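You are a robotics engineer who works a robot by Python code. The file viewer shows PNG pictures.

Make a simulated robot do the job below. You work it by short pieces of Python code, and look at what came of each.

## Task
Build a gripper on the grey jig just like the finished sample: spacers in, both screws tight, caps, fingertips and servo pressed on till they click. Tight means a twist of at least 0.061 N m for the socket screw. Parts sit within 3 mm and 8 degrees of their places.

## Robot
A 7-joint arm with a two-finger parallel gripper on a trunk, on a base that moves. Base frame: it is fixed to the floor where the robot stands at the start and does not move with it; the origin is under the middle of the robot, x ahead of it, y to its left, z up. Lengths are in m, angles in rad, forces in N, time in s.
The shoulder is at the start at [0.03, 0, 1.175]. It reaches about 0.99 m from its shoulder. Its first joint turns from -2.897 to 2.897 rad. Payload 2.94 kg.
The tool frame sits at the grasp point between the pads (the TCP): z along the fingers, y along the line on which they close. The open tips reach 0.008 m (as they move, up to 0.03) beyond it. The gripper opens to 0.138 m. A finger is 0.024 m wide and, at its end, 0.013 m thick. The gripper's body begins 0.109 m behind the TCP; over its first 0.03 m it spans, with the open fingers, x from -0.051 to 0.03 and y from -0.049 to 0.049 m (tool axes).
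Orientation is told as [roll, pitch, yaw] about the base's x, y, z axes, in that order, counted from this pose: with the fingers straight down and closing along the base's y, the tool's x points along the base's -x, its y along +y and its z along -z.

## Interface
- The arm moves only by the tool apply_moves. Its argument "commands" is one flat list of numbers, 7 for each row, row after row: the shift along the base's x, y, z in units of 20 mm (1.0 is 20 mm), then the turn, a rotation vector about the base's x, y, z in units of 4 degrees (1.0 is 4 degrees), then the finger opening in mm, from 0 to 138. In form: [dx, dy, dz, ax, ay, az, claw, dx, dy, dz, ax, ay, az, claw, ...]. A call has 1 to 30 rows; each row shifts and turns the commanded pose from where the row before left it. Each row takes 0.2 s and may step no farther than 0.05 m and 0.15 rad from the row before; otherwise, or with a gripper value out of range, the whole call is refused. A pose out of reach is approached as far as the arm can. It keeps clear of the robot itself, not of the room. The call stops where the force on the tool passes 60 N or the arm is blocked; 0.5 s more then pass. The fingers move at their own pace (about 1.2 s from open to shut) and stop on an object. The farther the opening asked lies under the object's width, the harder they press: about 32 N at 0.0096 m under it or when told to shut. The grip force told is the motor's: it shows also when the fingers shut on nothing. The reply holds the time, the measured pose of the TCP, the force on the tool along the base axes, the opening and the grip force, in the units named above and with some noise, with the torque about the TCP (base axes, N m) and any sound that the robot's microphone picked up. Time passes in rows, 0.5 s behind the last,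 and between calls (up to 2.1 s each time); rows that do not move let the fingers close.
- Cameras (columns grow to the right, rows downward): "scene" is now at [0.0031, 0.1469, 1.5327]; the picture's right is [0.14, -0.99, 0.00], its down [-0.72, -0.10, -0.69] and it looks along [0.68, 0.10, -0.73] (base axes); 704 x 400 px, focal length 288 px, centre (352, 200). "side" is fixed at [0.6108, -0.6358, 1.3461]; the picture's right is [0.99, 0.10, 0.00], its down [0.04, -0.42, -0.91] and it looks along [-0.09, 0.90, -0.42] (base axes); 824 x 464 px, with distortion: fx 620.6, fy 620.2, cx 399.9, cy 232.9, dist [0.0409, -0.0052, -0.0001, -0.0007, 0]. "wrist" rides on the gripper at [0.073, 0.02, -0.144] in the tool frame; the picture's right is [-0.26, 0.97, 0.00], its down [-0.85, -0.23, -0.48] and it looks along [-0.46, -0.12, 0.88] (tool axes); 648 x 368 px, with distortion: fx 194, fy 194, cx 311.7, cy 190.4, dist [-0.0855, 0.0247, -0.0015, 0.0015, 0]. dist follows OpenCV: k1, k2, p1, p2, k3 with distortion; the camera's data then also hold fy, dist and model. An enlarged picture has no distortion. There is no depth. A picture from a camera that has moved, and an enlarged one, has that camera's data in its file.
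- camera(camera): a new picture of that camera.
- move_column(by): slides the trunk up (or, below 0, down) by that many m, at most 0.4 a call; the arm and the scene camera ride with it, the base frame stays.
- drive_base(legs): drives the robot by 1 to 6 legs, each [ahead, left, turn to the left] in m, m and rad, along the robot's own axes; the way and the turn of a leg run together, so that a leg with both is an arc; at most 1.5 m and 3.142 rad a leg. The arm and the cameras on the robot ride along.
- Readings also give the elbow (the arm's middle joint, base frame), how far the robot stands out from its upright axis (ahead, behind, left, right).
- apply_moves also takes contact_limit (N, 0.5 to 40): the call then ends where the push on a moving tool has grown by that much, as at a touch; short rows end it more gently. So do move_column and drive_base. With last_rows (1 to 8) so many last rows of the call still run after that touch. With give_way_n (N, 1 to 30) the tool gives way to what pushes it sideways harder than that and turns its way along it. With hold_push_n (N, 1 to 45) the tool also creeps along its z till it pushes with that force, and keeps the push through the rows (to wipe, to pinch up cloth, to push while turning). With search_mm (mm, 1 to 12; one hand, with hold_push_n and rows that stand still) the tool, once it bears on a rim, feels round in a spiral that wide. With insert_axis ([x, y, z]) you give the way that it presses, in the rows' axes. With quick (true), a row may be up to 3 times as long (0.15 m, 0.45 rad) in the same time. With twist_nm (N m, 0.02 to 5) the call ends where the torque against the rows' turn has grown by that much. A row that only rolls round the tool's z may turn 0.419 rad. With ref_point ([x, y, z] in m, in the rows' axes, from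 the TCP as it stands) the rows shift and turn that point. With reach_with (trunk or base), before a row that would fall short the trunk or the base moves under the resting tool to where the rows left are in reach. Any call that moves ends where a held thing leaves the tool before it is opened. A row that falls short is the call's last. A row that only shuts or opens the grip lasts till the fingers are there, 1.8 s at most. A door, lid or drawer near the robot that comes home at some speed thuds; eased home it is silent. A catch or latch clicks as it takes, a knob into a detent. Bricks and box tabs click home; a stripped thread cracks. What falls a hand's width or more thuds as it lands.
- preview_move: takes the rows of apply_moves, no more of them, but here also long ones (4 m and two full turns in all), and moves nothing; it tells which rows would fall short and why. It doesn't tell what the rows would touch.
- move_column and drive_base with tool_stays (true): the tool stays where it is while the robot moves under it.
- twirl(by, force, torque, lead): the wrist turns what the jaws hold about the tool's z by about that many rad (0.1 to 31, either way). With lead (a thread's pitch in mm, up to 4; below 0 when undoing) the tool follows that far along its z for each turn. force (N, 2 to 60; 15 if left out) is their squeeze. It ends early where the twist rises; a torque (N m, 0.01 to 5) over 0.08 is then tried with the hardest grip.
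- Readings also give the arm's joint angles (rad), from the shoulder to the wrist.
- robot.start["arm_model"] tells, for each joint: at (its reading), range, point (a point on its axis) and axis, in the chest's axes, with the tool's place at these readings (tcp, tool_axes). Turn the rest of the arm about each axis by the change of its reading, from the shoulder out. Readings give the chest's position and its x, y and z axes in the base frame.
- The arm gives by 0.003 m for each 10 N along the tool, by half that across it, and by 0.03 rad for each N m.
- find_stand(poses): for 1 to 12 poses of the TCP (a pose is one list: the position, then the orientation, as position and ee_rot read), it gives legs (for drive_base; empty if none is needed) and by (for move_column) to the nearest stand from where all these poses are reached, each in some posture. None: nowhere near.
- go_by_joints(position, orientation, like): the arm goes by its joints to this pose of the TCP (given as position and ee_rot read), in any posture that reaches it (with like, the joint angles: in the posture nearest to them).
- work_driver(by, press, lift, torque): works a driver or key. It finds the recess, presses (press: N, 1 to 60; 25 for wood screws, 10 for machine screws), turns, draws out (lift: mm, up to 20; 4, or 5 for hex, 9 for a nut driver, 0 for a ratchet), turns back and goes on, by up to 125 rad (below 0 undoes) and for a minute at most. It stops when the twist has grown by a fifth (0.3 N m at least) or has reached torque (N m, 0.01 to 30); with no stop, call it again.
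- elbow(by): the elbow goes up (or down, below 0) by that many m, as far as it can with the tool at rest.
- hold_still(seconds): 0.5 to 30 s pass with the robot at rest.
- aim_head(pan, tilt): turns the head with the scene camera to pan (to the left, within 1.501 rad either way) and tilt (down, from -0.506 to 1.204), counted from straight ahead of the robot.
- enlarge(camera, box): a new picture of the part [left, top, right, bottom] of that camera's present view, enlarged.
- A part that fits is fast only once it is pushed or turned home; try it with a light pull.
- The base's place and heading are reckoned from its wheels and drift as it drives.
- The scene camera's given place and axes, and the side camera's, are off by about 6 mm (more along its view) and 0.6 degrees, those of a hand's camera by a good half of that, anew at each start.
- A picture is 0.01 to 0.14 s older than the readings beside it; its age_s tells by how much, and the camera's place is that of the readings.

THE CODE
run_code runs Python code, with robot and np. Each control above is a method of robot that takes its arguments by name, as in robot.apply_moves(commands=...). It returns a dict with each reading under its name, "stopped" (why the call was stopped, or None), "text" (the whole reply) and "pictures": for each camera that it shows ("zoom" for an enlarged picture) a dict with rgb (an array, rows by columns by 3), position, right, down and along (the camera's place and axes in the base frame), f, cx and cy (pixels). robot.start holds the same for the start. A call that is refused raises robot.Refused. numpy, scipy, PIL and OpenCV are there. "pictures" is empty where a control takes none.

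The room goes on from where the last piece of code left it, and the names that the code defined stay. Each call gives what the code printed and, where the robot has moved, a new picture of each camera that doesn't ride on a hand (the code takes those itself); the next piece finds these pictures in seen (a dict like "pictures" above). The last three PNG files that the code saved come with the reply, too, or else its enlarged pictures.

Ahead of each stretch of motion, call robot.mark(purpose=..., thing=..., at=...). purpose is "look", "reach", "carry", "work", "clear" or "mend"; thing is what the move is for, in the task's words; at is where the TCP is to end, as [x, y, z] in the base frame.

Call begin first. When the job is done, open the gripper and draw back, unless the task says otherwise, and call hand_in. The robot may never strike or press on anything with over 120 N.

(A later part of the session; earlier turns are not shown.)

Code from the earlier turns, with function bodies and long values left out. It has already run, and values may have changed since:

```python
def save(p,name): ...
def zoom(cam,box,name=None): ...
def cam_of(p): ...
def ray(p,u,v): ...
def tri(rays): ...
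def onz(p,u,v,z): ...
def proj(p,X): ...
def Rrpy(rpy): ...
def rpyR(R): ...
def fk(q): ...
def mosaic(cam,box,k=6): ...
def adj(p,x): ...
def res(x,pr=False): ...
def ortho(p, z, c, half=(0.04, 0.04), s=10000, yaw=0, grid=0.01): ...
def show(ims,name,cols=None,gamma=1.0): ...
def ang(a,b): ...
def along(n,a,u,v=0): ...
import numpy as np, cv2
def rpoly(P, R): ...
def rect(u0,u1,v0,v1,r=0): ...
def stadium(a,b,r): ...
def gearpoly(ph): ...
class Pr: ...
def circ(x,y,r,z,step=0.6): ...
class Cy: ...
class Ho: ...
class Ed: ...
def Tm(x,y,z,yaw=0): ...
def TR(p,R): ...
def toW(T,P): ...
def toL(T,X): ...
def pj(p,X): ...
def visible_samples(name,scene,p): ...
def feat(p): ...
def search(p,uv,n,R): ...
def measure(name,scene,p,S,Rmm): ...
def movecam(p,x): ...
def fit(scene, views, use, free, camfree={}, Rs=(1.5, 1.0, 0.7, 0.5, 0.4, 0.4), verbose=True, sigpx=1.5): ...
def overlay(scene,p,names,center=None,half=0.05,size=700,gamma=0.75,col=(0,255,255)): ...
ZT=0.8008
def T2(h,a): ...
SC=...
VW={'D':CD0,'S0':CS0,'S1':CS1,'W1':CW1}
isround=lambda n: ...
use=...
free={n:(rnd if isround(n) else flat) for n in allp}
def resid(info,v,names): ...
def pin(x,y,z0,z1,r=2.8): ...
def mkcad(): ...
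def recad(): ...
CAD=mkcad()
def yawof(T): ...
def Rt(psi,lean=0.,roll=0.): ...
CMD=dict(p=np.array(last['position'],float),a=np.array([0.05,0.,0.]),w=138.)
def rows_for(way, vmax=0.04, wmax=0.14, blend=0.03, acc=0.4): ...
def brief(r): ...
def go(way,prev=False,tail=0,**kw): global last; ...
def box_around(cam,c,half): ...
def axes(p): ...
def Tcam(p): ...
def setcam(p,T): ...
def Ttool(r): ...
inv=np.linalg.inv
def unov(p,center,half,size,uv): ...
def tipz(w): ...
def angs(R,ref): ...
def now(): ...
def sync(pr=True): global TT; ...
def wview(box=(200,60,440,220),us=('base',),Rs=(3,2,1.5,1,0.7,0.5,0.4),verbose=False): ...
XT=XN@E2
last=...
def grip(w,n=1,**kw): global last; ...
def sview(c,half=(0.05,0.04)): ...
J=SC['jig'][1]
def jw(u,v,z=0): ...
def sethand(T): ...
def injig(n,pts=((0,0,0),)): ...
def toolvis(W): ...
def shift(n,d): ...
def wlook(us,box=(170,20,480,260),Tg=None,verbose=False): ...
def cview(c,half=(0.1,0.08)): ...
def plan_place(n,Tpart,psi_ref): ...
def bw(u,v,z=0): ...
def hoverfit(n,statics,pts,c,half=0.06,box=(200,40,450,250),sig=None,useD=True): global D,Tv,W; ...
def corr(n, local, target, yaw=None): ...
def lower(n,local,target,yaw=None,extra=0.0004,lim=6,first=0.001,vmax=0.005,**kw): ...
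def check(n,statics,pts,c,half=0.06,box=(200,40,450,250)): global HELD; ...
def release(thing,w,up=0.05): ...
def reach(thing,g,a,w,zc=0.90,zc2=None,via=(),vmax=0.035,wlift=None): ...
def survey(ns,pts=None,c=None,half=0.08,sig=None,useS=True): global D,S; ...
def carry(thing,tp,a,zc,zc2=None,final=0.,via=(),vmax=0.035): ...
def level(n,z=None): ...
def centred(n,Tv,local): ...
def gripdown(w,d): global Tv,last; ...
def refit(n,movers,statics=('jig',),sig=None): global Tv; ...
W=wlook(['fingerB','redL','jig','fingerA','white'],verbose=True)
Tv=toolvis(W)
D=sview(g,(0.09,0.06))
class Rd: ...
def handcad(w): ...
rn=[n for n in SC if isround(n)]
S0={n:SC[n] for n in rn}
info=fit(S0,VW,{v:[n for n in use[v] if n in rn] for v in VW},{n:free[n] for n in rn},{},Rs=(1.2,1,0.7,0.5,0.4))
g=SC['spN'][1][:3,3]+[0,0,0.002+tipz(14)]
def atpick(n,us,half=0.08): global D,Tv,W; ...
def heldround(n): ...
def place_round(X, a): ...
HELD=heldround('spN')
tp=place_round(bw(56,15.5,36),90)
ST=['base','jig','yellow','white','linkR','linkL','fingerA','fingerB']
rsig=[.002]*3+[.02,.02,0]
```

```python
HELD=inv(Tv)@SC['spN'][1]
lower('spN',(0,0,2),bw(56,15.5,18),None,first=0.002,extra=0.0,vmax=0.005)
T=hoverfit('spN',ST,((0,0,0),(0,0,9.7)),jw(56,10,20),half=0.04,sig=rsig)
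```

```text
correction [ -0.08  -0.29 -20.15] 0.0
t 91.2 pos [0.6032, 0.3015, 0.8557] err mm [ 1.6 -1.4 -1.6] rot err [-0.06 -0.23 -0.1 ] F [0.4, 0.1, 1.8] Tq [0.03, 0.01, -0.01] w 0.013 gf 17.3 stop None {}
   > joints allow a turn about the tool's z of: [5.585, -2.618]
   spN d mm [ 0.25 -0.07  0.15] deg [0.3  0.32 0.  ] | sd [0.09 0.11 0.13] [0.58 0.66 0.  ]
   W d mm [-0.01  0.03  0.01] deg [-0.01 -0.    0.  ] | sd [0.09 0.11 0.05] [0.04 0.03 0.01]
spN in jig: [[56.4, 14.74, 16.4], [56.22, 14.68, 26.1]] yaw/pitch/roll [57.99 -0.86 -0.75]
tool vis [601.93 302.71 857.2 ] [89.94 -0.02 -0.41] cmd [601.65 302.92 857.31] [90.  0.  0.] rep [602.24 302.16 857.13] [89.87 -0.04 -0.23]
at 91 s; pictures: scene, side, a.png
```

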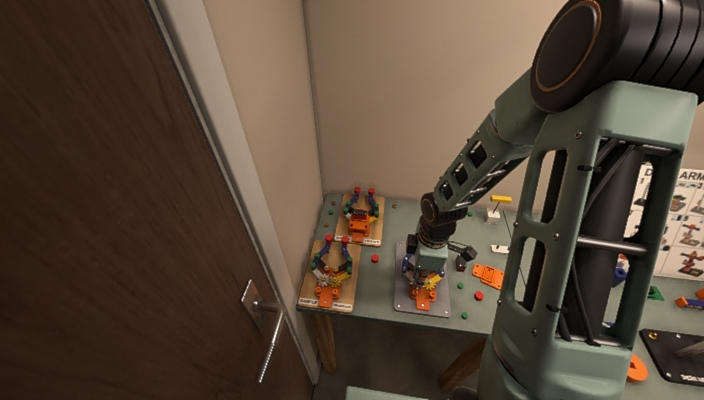

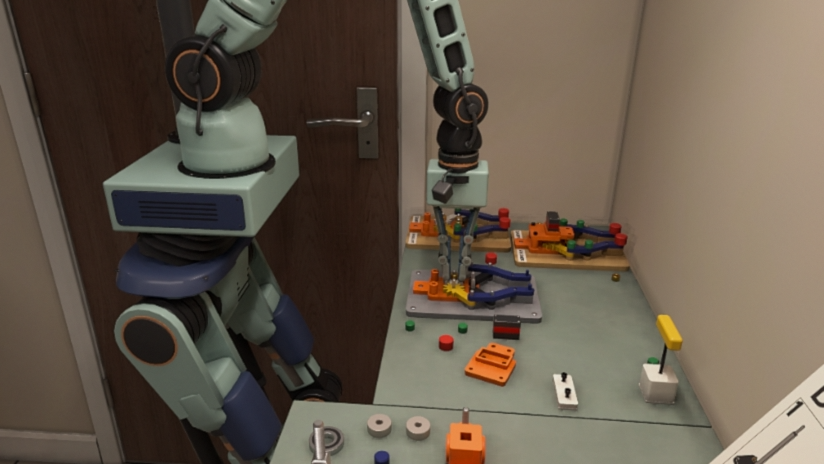

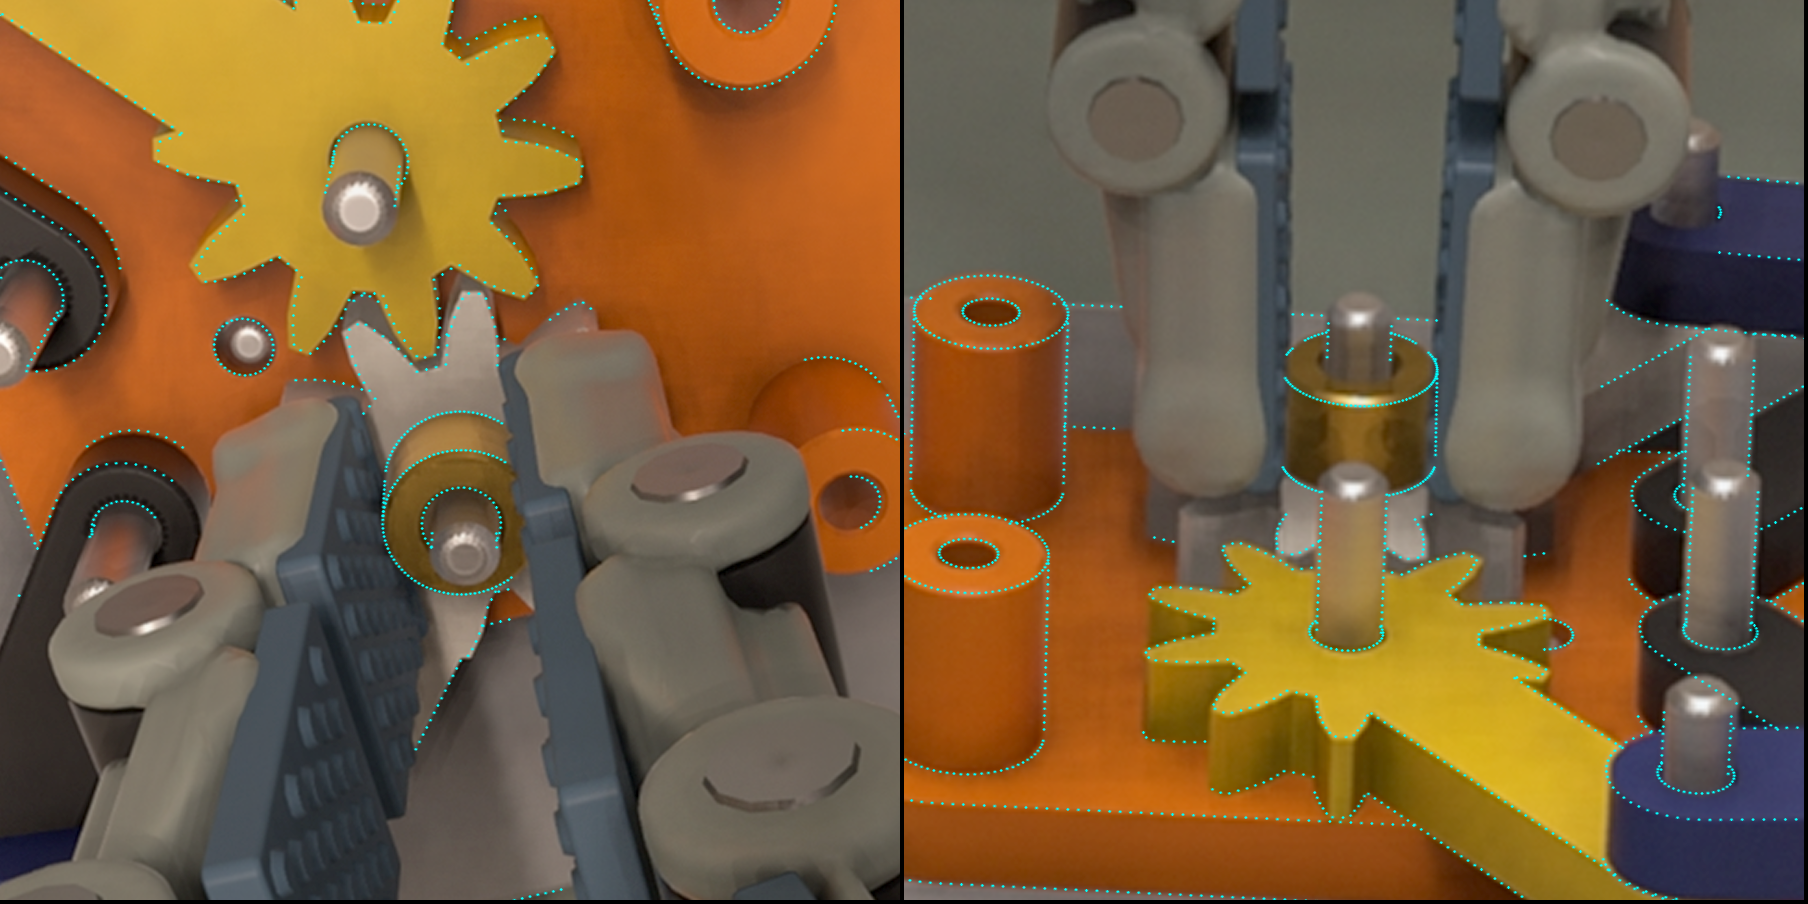

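```python
def handpts(w):
    h=w/2;tz=tipz(w)*1e3;P=[]
    def box(x0,x1,y0,y1,z0,z1,n=3):
        for x in np.linspace(x0,x1,n):
            for y in np.linspace(y0,y1,n):
                for z in np.linspace(z0,z1,n+1): P.append((x,y,z))
    for s in (1,-1):
        box(-12.5,12.5,s*h,s*(h+13.5),tz-28,tz);box(-15,15,s*h,s*(h+24),tz-88,tz-28);box(-13,13,s*20,s*max(h+24,42),-110,tz-88)
    box(-31,31,-55,55,-185,-109,4);box(-52,-31,-22,22,-165,-112);box(55,98,0,42,-180,-135)
    for z,r in ((-200,36),(-235,42),(-272,52),(-310,45)):
        for a in np.arange(0,6.28,0.4): P.append((r*np.cos(a),r*np.sin(a),z))
    return np.array(P,float)
OBS={'key':(0.866,0.888,0.022,0.098,0.8,0.905),'keyblock':(0.853,0.897,0.037,0.081,0.8,0.838),'board2':(0.706,0.926,0.406,0.553,0.8,0.811),'s2body':(0.74,0.83,0.443,0.515,0.8,0.852),'s2servo':(0.773,0.796,0.457,0.50,0.8,0.879),'s2fing':(0.806,0.857,0.419,0.538,0.8,0.847),'s2tip':(0.857,0.921,0.435,0.522,0.8,0.851),'board1':(0.495,0.716,0.462,0.61,0.8,0.811),'s1':(0.53,0.71,0.476,0.595,0.8,0.851)}
def clear(Q,skip=()):
    best={}
    for q in Q:
        X=toW(TR(q[:3],Rt(*q[3:6])),handpts(max(q[6],10)))
        d={'wallx':0.931-X[:,0].max(),'wally':0.630-X[:,1].max(),'table':X[:,2].min()-ZT}
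        for k,b in OBS.items():
            if k in skip: continue
            lo=np.array(b[::2]);hi=np.array(b[1::2]);d[k]=np.linalg.norm(np.maximum(0,np.maximum(lo-X,X-hi)),axis=1).min()
        for k,v in d.items(): best[k]=min(best.get(k,9),v)
    print('clearance mm',{k:round(float(v)*1e3,1) for k,v in best.items() if v<0.03})
def leangrip(n,a,w,zc=6.4,low=0.0012):
    R=Rt(*a);tipc=low+0.0125*np.sin(np.radians(a[1]))
    c=SC[n][1][:3,3]+[0,0,zc*1e-3];return c-R[:,2]*(tipz(w)-(zc*1e-3-tipc)/np.cos(np.radians(a[1])))
def reachway(g,a,w,zc,zc2,via=()):
    p0=CMD['p'].copy();a=np.r_[np.atleast_1d(a),0,0][:3];back=-Rt(*a)[:,2]
    return [([p0[0],p0[1],zc],None,None)]+list(via)+[(g+back*(zc2-g[2])/back[2],a,w),(g,)]
a=(0,9,0);g=leangrip('spF',a,14);print(g)
wy=reachway(g,a,22,0.90,0.885);clear(rows_for(wy,vmax=0.035,blend=0.025)[1]);go(wy,prev=True,vmax=0.035,blend=0.025)
for n,a in (('spL1',(20,9,0)),('spL2',(25,10,0)),('spL2',(35,12,0)),('spL2',(45,12,0)),('capL',(35,10,0)),('capF',(0,9,0)),('capF',(-15,10,0))):
    g=leangrip(n,a,14);print(n,a,g);clear([np.r_[g-Rt(*a)[:,2]*s,a,22] for s in (0,0.02,0.04,0.06)])
```

```text
[0.8835 0.3735 0.8331]
clearance mm {'wallx': 13.7, 'table': 0.8, 'board2': 8.0, 's2fing': 13.8, 's2tip': 26.5}
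16 rows every row is in reach
spL1 (20, 9, 0) [0.7709 0.5864 0.8331]
clearance mm {'wally': -12.7, 'table': 0.8, 'board2': 7.2, 's2fing': 22.5}
spL2 (25, 10, 0) [0.8665 0.58   0.8332]
clearance mm {'wallx': 26.4, 'wally': -4.8, 'table': 0.8, 'board2': 1.1, 's2fing': 8.6, 's2tip': 18.7}
spL2 (35, 12, 0) [0.8661 0.5788 0.8334]
clearance mm {'wallx': 27.1, 'wally': 1.8, 'table': 0.8, 'board2': 1.1, 's2fing': 13.5, 's2tip': 17.5}
spL2 (45, 12, 0) [0.8667 0.578  0.8334]
clearance mm {'wallx': 20.0, 'wally': 7.7, 'table': 0.8, 'board2': 2.1, 's2fing': 16.8, 's2tip': 18.2}
capL (35, 10, 0) [0.8238 0.5808 0.8332]
clearance mm {'wally': -2.5, 'table': 0.8, 'board2': 2.7, 's2body': 26.8, 's2fing': 4.1}
capF (0, 9, 0) [0.883  0.1224 0.8331]
clearance mm {'wallx': 14.2, 'table': 0.8, 'key': 0.0, 'keyblock': 6.4}
capF (-15, 10, 0) [0.8827 0.1235 0.8332]
clearance mm {'wallx': 12.0, 'table': 0.8, 'key': 0.0, 'keyblock': 4.8}
at 91 s; pictures: scene, side
```

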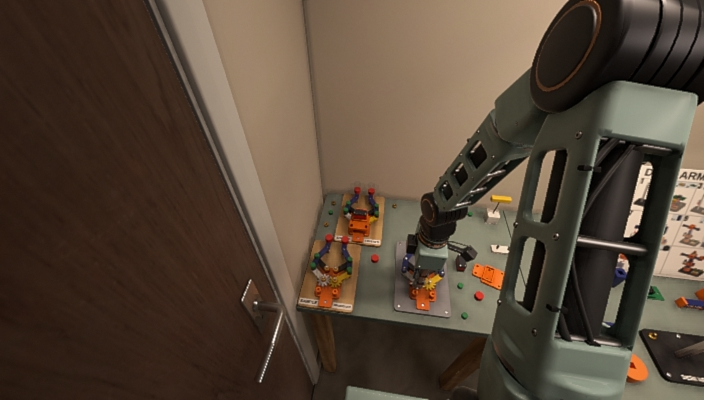

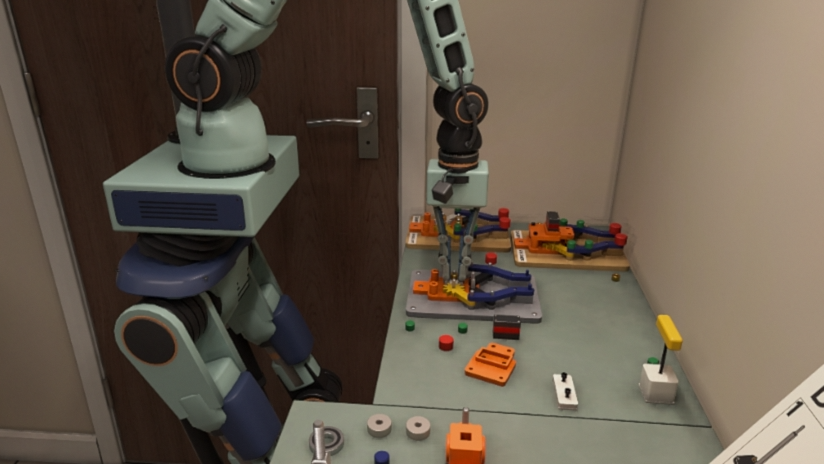

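```python
release('spacer',18.5);level('spN',16)
a=(0,9,0);g=leangrip('spF',a,14,low=0.0016)
reach('second spacer',g,a,22,zc=0.90,zc2=0.885)
def atpick(n,us,half=0.08,box=(170,20,480,260)):
    global W,D,Tv
    W=wlook([n]+us,box);Tv=toolvis(W);c=SC[n][1][:3,3]
    D=sview(c+[0,0,0.02],(0.09,0.05))
    show([overlay(SC,W,[n]+us,c,half,600),overlay(SC,D,[n],c+[0,0,0.015],0.05,600)],'a.png')
    print('part in tool',np.round(toL(Tv,c),2),'mid',np.round(toL(Tv,c+[0,0,0.006]),2),'tip low corner z',np.round((toW(Tv,(12.5,0,tipz(last['gripper_width']*1e3)*1e3))[2]-ZT)*1e3,2))
atpick('spF',['jig','fingerA'])
```

```text
t 91.7 pos [0.6041, 0.3028, 0.8554] err mm [ 2.5 -0.1 -1.9] rot err [-0.06 -0.23 -0.1 ] F [0.3, 0.2, -0.6] Tq [0.01, -0.05, -0.02] w 0.0183 gf 0.0 stop None {'mean force': [0.09, -0.06, 1.11]}
   > mean force: [0.09, -0.06, 1.11]
   > joints allow a turn about the tool's z of: [5.585, -2.618]
t 95.4 pos [0.8842, 0.3726, 0.8321] err mm [ 0.8 -0.9 -1.4] rot err [ 0.17 -0.17 -0.32] F [0.7, 0.1, -0.6] Tq [-0.01, -0.02, 0.02] w 0.0215 gf 0.0 stop None {'mean force': [-0.01, -0.03, -0.19]}
   > mean force: [-0.01, -0.03, -0.19]
   > joints allow a turn about the tool's z of: [3.316, -3.665]
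tool vis [883.98 372.78 829.78] [0.13 8.84 0.  ] cmd [883.42 373.46 833.47] [0. 9. 0.] rep [883.91 373.54 832.1 ] [-0.46  9.21  0.12]
part in tool [ 0.9   0.67 29.18] mid [-0.02  0.67 23.26] tip low corner z -2.42
at 95 s; pictures: scene, side, a.png
```

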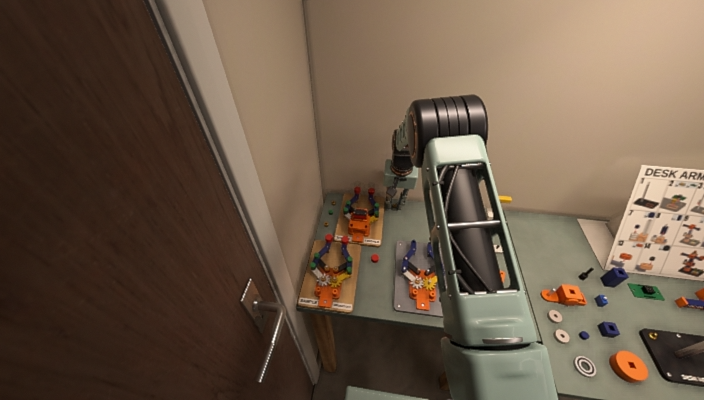

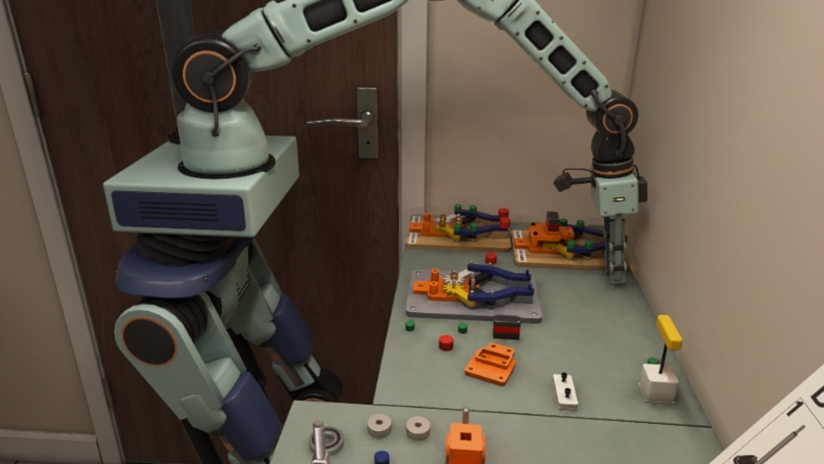

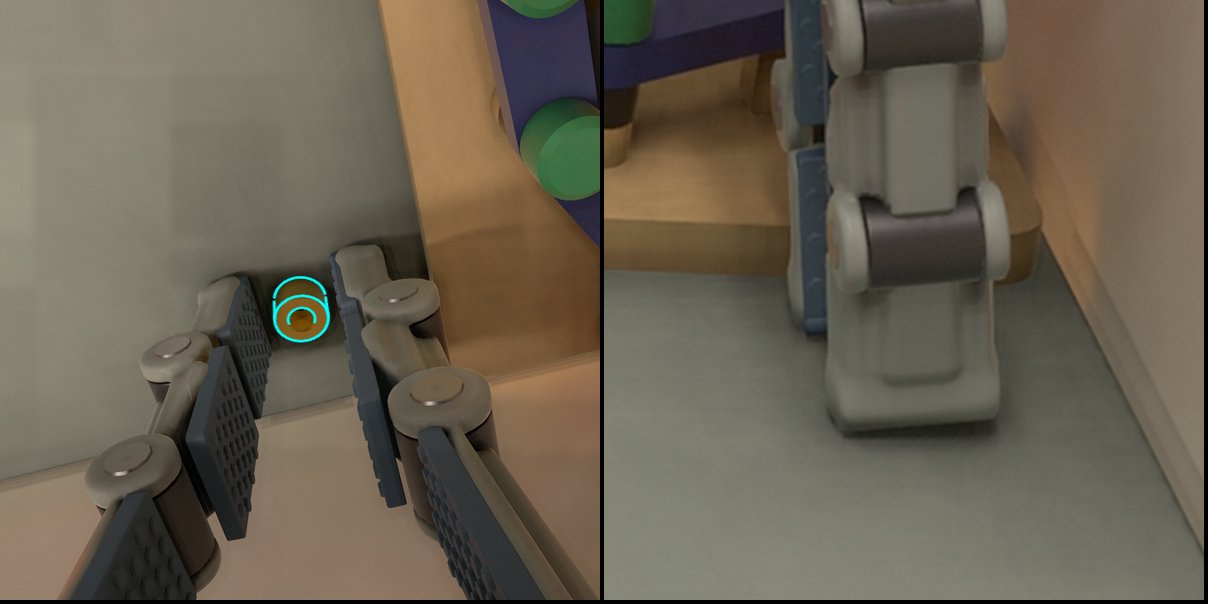

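```python
def tight_vis(us,dz=-0.0007,sig=(.0007,.0007,.0001,.002,.002,.002)):
    global W,Tv
    Tg=TR(CMD['p']+[0,0,dz],Rt(*CMD['a']));rep=W['rep'];W=setcam(W,Tg@XT);W['rep']=rep;sethand(Tg)
    fit(SC,{'W':W},{'W':us},{},{'W':list(sig)},Rs=(2,1.5,1,0.7,0.5),verbose=False);Tv=toolvis(W)
tight_vis(['spF'],dz=-0.001);print(toL(Tv,SC['spF'][1][:3,3]))
grip(6,2);HELD=heldround('spF')
a=(90,9,0);tp=place_round(bw(88,12,36.3),a)
def carry(thing,tp,a,zc,zc2=None,final=0.,via=(),vmax=0.035,back=True,dry=False):
    p0=CMD['p'].copy();b=-Rt(*CMD['a'])[:,2] if back else np.array([0,0,1.])
    wy=[(p0+b*(zc-p0[2])/b[2],)]+list(via)+[([tp[0],tp[1],zc if zc2 is None else zc2],a),(tp,)]
    clear(rows_for(wy,vmax=vmax,blend=0.025)[1])
    if dry: return go(wy,prev=True,vmax=vmax,blend=0.025)
    robot.mark(purpose='carry',thing=thing,at=(tp-[0,0,final]).tolist())
    return go(wy,tail=2,vmax=vmax,blend=0.025)
carry('second spacer',tp,a,0.895,final=0.02,dry=True)
```

```text
tool vis [882.41 373.07 832.14] [-0.02  8.83  0.  ] cmd [883.42 373.46 833.47] [0. 9. 0.] rep [883.91 373.54 832.1 ] [-0.46  9.21  0.12]
[-0.3018  0.3867 31.7632]
t 96.2 pos [0.884, 0.3728, 0.8323] err mm [ 0.6 -0.7 -1.2] rot err [-0.06  0.12 -0.18] F [0.2, -0.2, -0.5] Tq [-0.02, -0.03, -0.01] w 0.0139 gf 24.4 stop None {'mean force': [-0.04, -0.05, 0.02]}
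   > mean force: [-0.04, -0.05, 0.02]
   > joints allow a turn about the tool's z of: [3.316, -3.665]
clearance mm {'wallx': 13.7, 'table': 1.9, 'board2': 14.0, 's2fing': 18.9}
15 rows every row is in reach
at 96 s; pictures: scene, side
```

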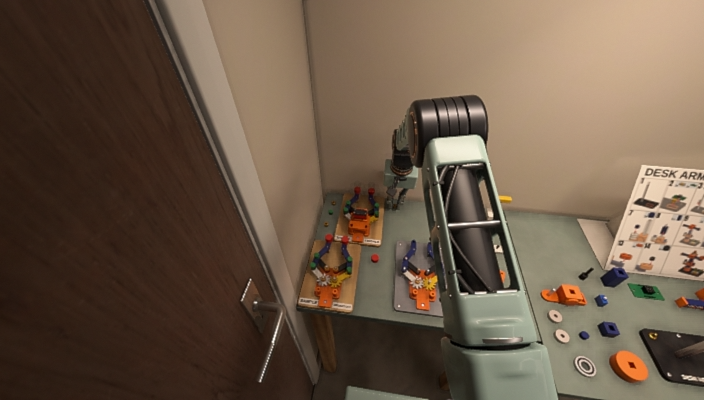

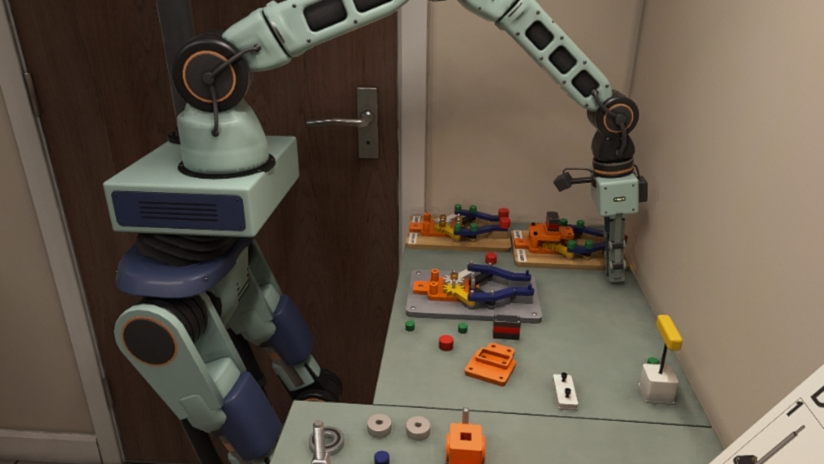

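```python
carry('second spacer',tp,a,0.895,final=0.02)
ST=['base','jig','yellow','white','linkR','linkL','fingerA','fingerB','spN']
rsig=[.002]*3+[.03,.03,0]
T=hoverfit('spF',ST,((0,0,0),(0,0,9.7)),jw(85,10,30),half=0.04,sig=rsig);print(toL(J,bw(88,12,32)))
```

```text
clearance mm {'wallx': 13.7, 'table': 1.9, 'board2': 14.0, 's2fing': 18.9}
t 100.0 pos [0.6355, 0.294, 0.8765] err mm [ 1.8 -0.7 -1.9] rot err [-0.12  0.   -0.16] F [0.0, -0.2, -0.1] Tq [-0.01, -0.01, 0.0] w 0.0139 gf 24.6 stop None {'mean force': [0.16, 0.04, -0.67]}
   > mean force: [0.16, 0.04, -0.67]
   > joints allow a turn about the tool's z of: [5.585, -2.269]
   spF d mm [-0.17  0.1   0.25] deg [ 0.61 -0.51  0.  ] | sd [0.09 0.13 0.12] [0.58 0.65 0.  ]
   W d mm [-0.04  0.06  0.02] deg [-0.02 -0.01 -0.  ] | sd [0.08 0.11 0.06] [0.03 0.02 0.01]
spF in jig: [[89.07, 11.42, 35.03], [88.93, 11.35, 44.73]] yaw/pitch/roll [89.43 -0.46 -0.84]
tool vis [634.66 294.49 876.93] [89.86  8.65 -0.35] cmd [633.74 294.73 878.42] [90.  9.  0.] rep [635.49 295.61 875.78] [89.79  8.87 -0.02]
[88.1163 11.7722 32.    ]
at 100 s; pictures: scene, side, a.png
```

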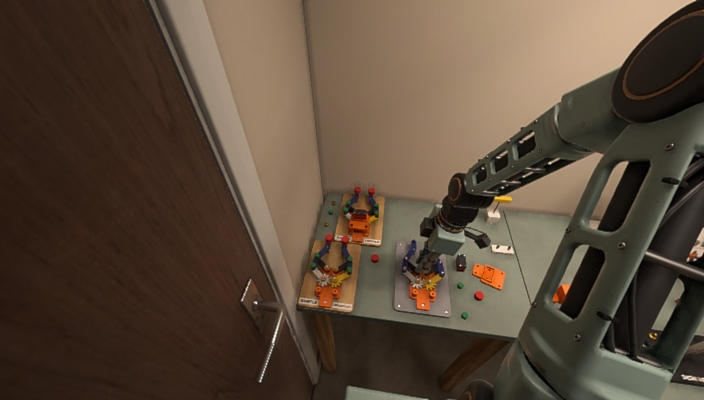

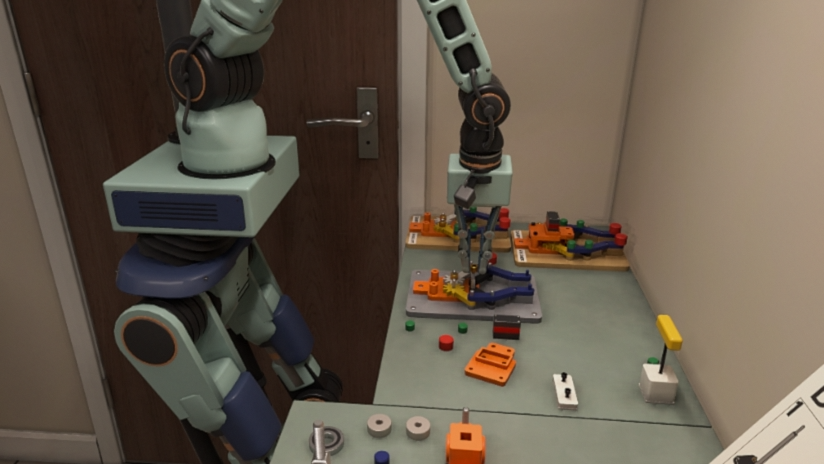

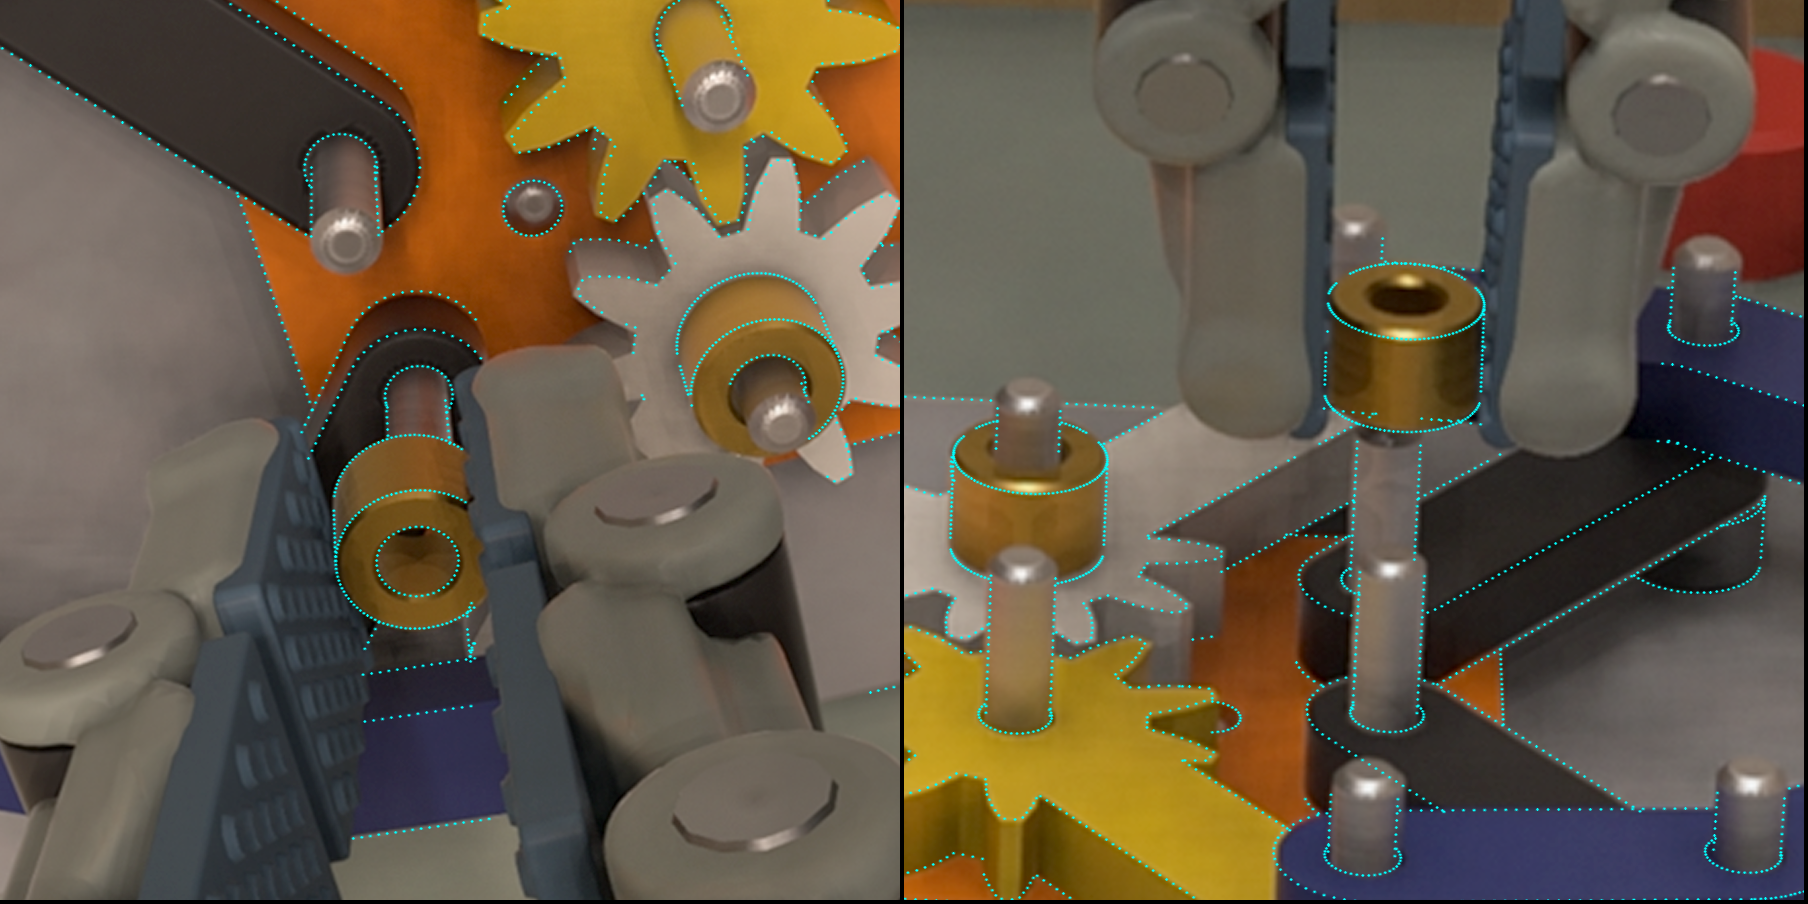

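```python
HELD=inv(Tv)@SC['spF'][1]
lower('spF',(0,0,2),bw(88,12,18.2),None,first=0.0015,extra=0.0,vmax=0.005)
T=hoverfit('spF',ST,((0,0,0),(0,0,9.7)),jw(85,10,20),half=0.04,sig=rsig)
for n,a in (('spL1',(90,9,0)),('spL1',(75,10,0)),('spL1',(60,12,0)),('spL2',(60,12,0)),('spL2',(55,13,0)),('spL2',(70,12,0)),('spL2',(90,10,8)),('capL',(60,12,0)),('capL',(90,9,0))):
    g=leangrip(n,a,14);print(n,a,g);clear([np.r_[g-Rt(*a)[:,2]*s,a,21] for s in (0,0.02,0.04,0.06)])
```

```text
correction [ -0.93   0.36 -18.83] 0.0
t 101.7 pos [0.6337, 0.2957, 0.8582] err mm [ 0.9  0.6 -1.4] rot err [-0.12  0.06 -0.21] F [0.2, 1.3, -0.9] Tq [0.01, 0.01, 0.03] w 0.0139 gf 24.0 stop None {}
   > joints allow a turn about the tool's z of: [5.585, -2.269]
   spF d mm [-0.19 -0.65  1.2 ] deg [ 0.39 -0.17  0.  ] | sd [0.1  0.15 0.19] [0.67 0.72 0.  ]
   W d mm [-0.1   0.03 -0.02] deg [-0.01 -0.03 -0.01] | sd [0.08 0.1  0.06] [0.04 0.02 0.01]
spF in jig: [[87.37, 11.72, 17.16], [87.21, 11.57, 26.85]] yaw/pitch/roll [89.38 -0.91 -0.9 ]
tool vis [633.16 295.4  857.83] [89.79  8.7  -0.26] cmd [632.81 295.09 859.59] [90.  9.  0.] rep [633.62 295.54 857.42] [89.72  8.98  0.1 ]
spL1 (90, 9, 0) [0.7748 0.5837 0.8331]
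clearance mm {'wally': 12.5, 'table': 0.9, 'board2': 21.5, 's2fing': 28.0}
spL1 (75, 10, 0) [0.7736 0.5833 0.8332]
clearance mm {'wally': 10.3, 'table': 0.9, 'board2': 15.7, 's2fing': 19.5, 'board1': 27.2, 's1': 25.6}
spL1 (60, 12, 0) [0.772  0.5829 0.8334]
clearance mm {'wally': 12.2, 'table': 0.9, 'board2': 11.0, 's2fing': 17.8, 'board1': 25.9, 's1': 22.9}
spL2 (60, 12, 0) [0.8678 0.5771 0.8334]
clearance mm {'wallx': 11.7, 'wally': 18.0, 'table': 0.9, 'board2': 5.2, 's2fing': 20.9, 's2tip': 21.9}
spL2 (55, 13, 0) [0.8671 0.577  0.8335]
clearance mm {'wallx': 15.5, 'wally': 16.8, 'table': 0.9, 'board2': 4.0, 's2fing': 19.4, 's2tip': 19.9}
spL2 (70, 12, 0) [0.8687 0.5767 0.8334]
clearance mm {'wallx': 8.0, 'wally': 19.8, 'table': 0.9, 'board2': 8.0, 's2fing': 23.5, 's2tip': 25.6}
spL2 (90, 10, 8) [0.8743 0.5774 0.833 ]
clearance mm {'wallx': -40.8, 'wally': 20.1, 'table': -2.4, 'board2': 15.4, 's2fing': 21.4}
capL (60, 12, 0) [0.8248 0.5786 0.8334]
clearance mm {'wally': 16.6, 'table': 0.9, 'board2': 6.7, 's2fing': 7.4, 's2tip': 26.0}
capL (90, 9, 0) [0.8276 0.5793 0.8331]
clearance mm {'wally': 16.9, 'table': 0.9, 'board2': 17.1, 's2fing': 23.7}
at 102 s; pictures: scene, side, a.png
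```

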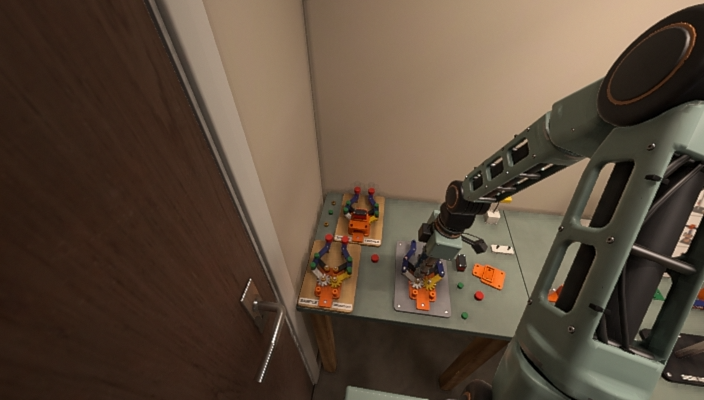

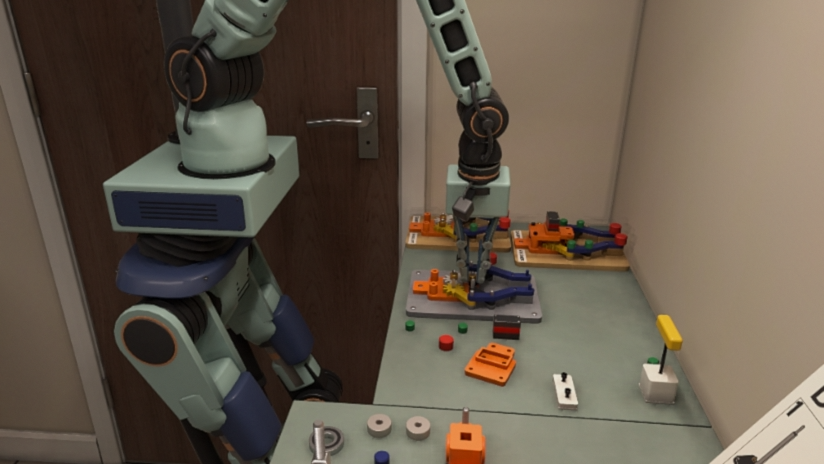

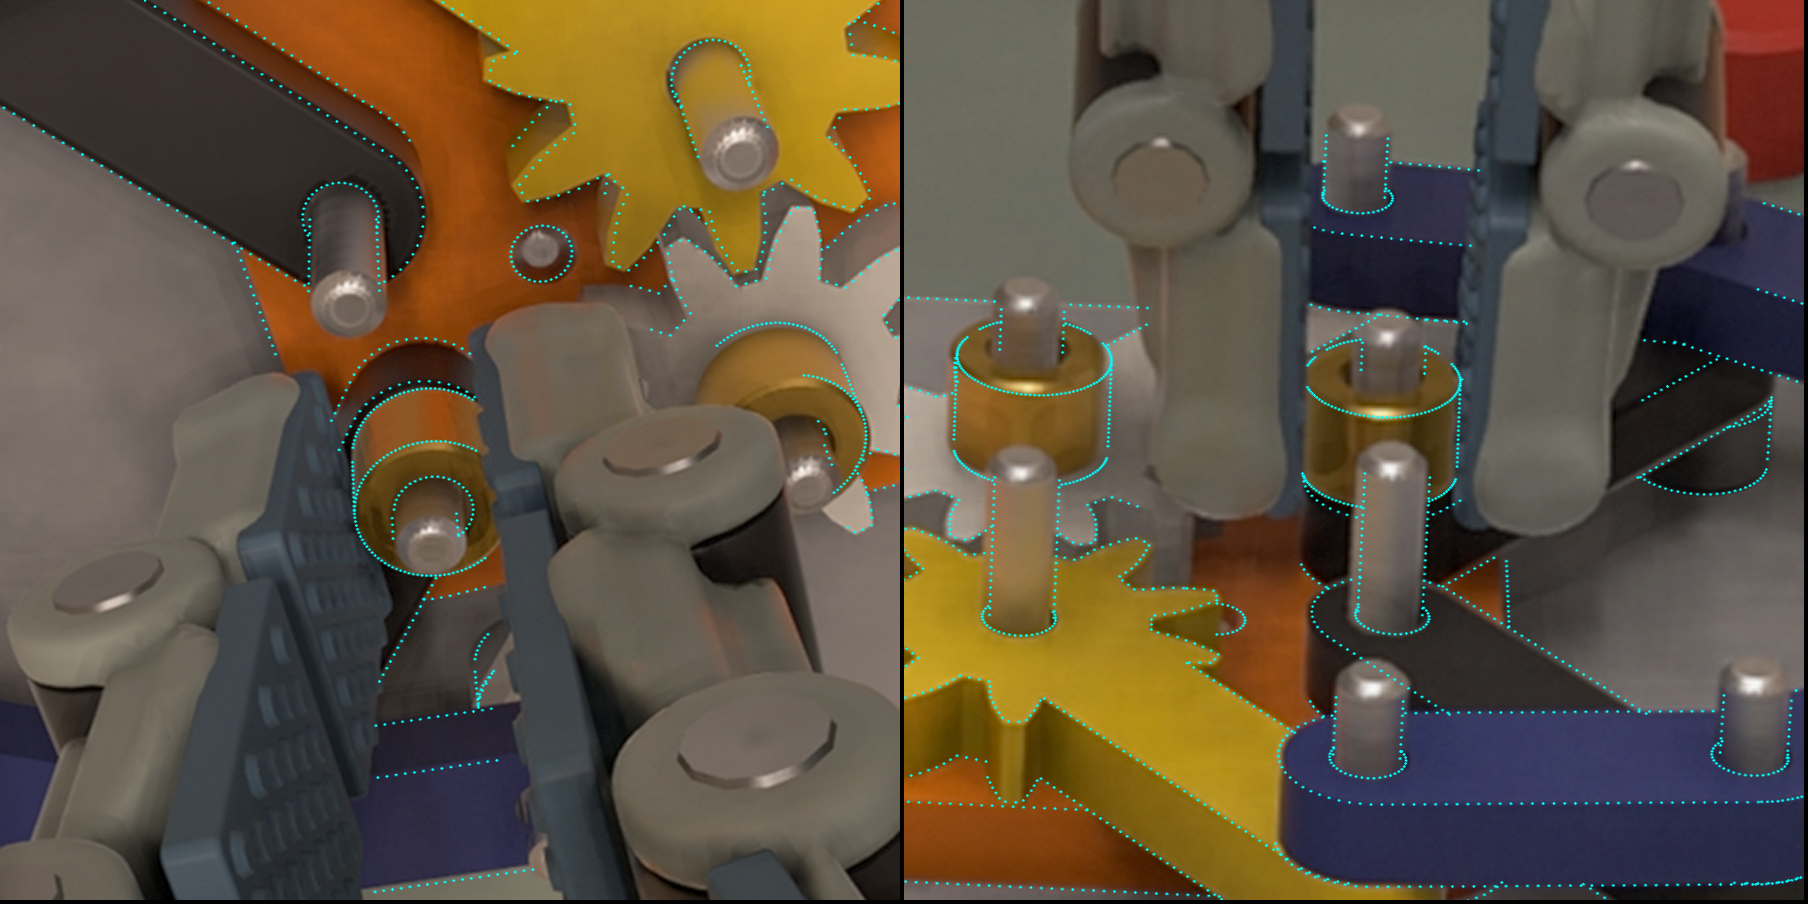

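```python
a=(85,10,0);g=leangrip('spL1',a,14,low=0.0022);print(g)
wy=reachway(g,a,22,0.91,0.925);clear(rows_for(wy,vmax=0.035,blend=0.025)[1]);go(wy,prev=True,vmax=0.035,blend=0.025)
print(last['elbow'],last['joint angles'])
```

```text
[0.7744 0.583  0.8342]
clearance mm {'wally': 13.4, 'table': 1.8, 'board2': 19.1, 's2servo': 17.5, 's2fing': 24.2, 'board1': 29.1, 's1': 28.0}
15 rows every row is in reach
[0.4761, 0.1833, 1.4318] [0.435, 0.695, 0.424, 2.138, -0.298, 0.387, -1.386]
at 102 s; pictures: scene, side
```

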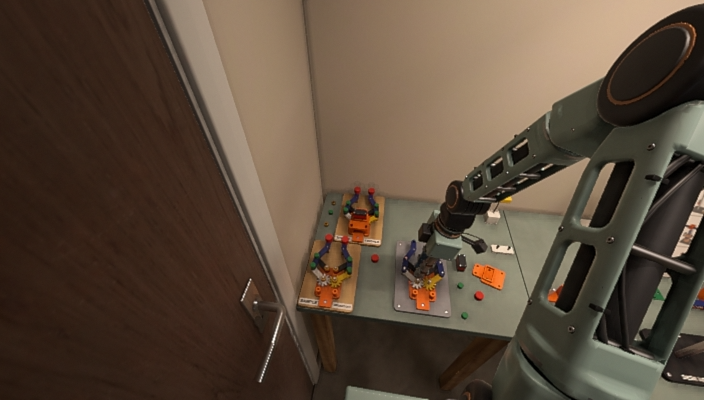

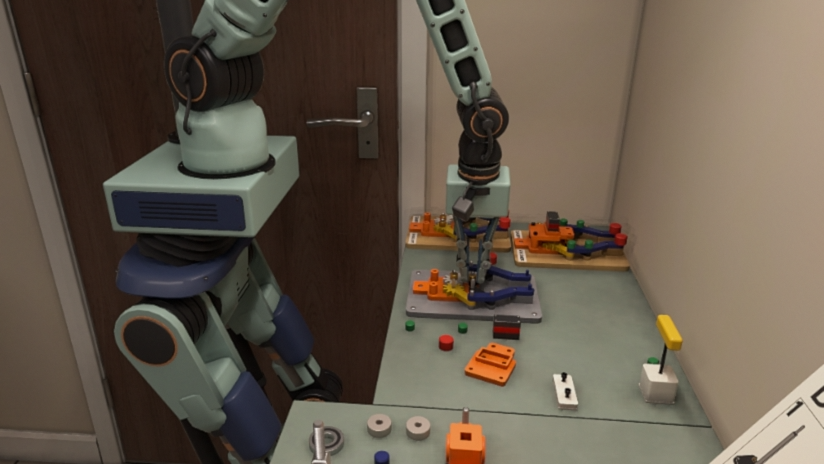

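```python
release('second spacer',18.5);level('spF',16)
CMD['p']+=np.array([0.0003,0,-0.0012])
g=leangrip('spL1',a,14,low=0.0019)
reach('third spacer',g,a,22,zc=0.91,zc2=0.925)
atpick('spL1',['capL','spL2']);tight_vis(['spL1','capL','spL2'],dz=0,sig=(.001,.001,.0007,.002,.002,.002));print(toL(Tv,SC['spL1'][1][:3,3]))
survey(['base','spN','spF'],sig=[.001,.001,.0005,.003,.003,.003],useS=False,c=jw(70,0,20),half=0.05)
```

```text
t 102.3 pos [0.6338, 0.2956, 0.8582] err mm [ 1.   0.5 -1.4] rot err [-0.12  0.06 -0.21] F [-0.4, -0.1, 1.1] Tq [0.01, 0.03, 0.02] w 0.018 gf 0.0 stop None {'mean force': [0.14, 0.11, -0.01]}
   > mean force: [0.14, 0.11, -0.01]
   > joints allow a turn about the tool's z of: [5.585, -2.269]
t 105.8 pos [0.7754, 0.5821, 0.8333] err mm [ 1.  -1.  -0.6] rot err [-0.17 -0.27  0.09] F [-0.5, -1.1, -0.4] Tq [-0.01, -0.04, 0.0] w 0.0209 gf 0.0 stop None {'mean force': [0.12, 0.09, -0.07]}
   > mean force: [0.12, 0.09, -0.07]
   > joints allow a turn about the tool's z of: [4.712, -2.443]
tool vis [775.41 582.29 833.7 ] [85.29  9.55 -0.1 ] cmd [774.39 583.06 833.9 ] [85. 10.  0.] rep [776.94 582.91 833.17] [85.12  9.84 -0.24]
part in tool [ 0.13  1.11 33.34] mid [-0.86  1.1  27.43] tip low corner z 1.44
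tool vis [775.39 582.25 833.58] [85.22  9.89 -0.14] cmd [774.39 583.06 833.9 ] [85. 10.  0.] rep [776.94 582.91 833.17] [85.12  9.84 -0.24]
[ 0.2729  1.1339 33.2237]
base in jig: [[-0.43, -0.04, -0.21], [72.57, 0.12, -0.01]] yaw/pitch/roll [ 0.13 -0.15 -0.09]
spN in jig: [[55.77, 15.29, 16.25]] yaw/pitch/roll [57.99 -0.01  0.01]
spF in jig: [[87.29, 12.11, 16.22]] yaw/pitch/roll [89.38 -0.01  0.  ]
at 106 s; pictures: scene, side, a.png, b.png
```

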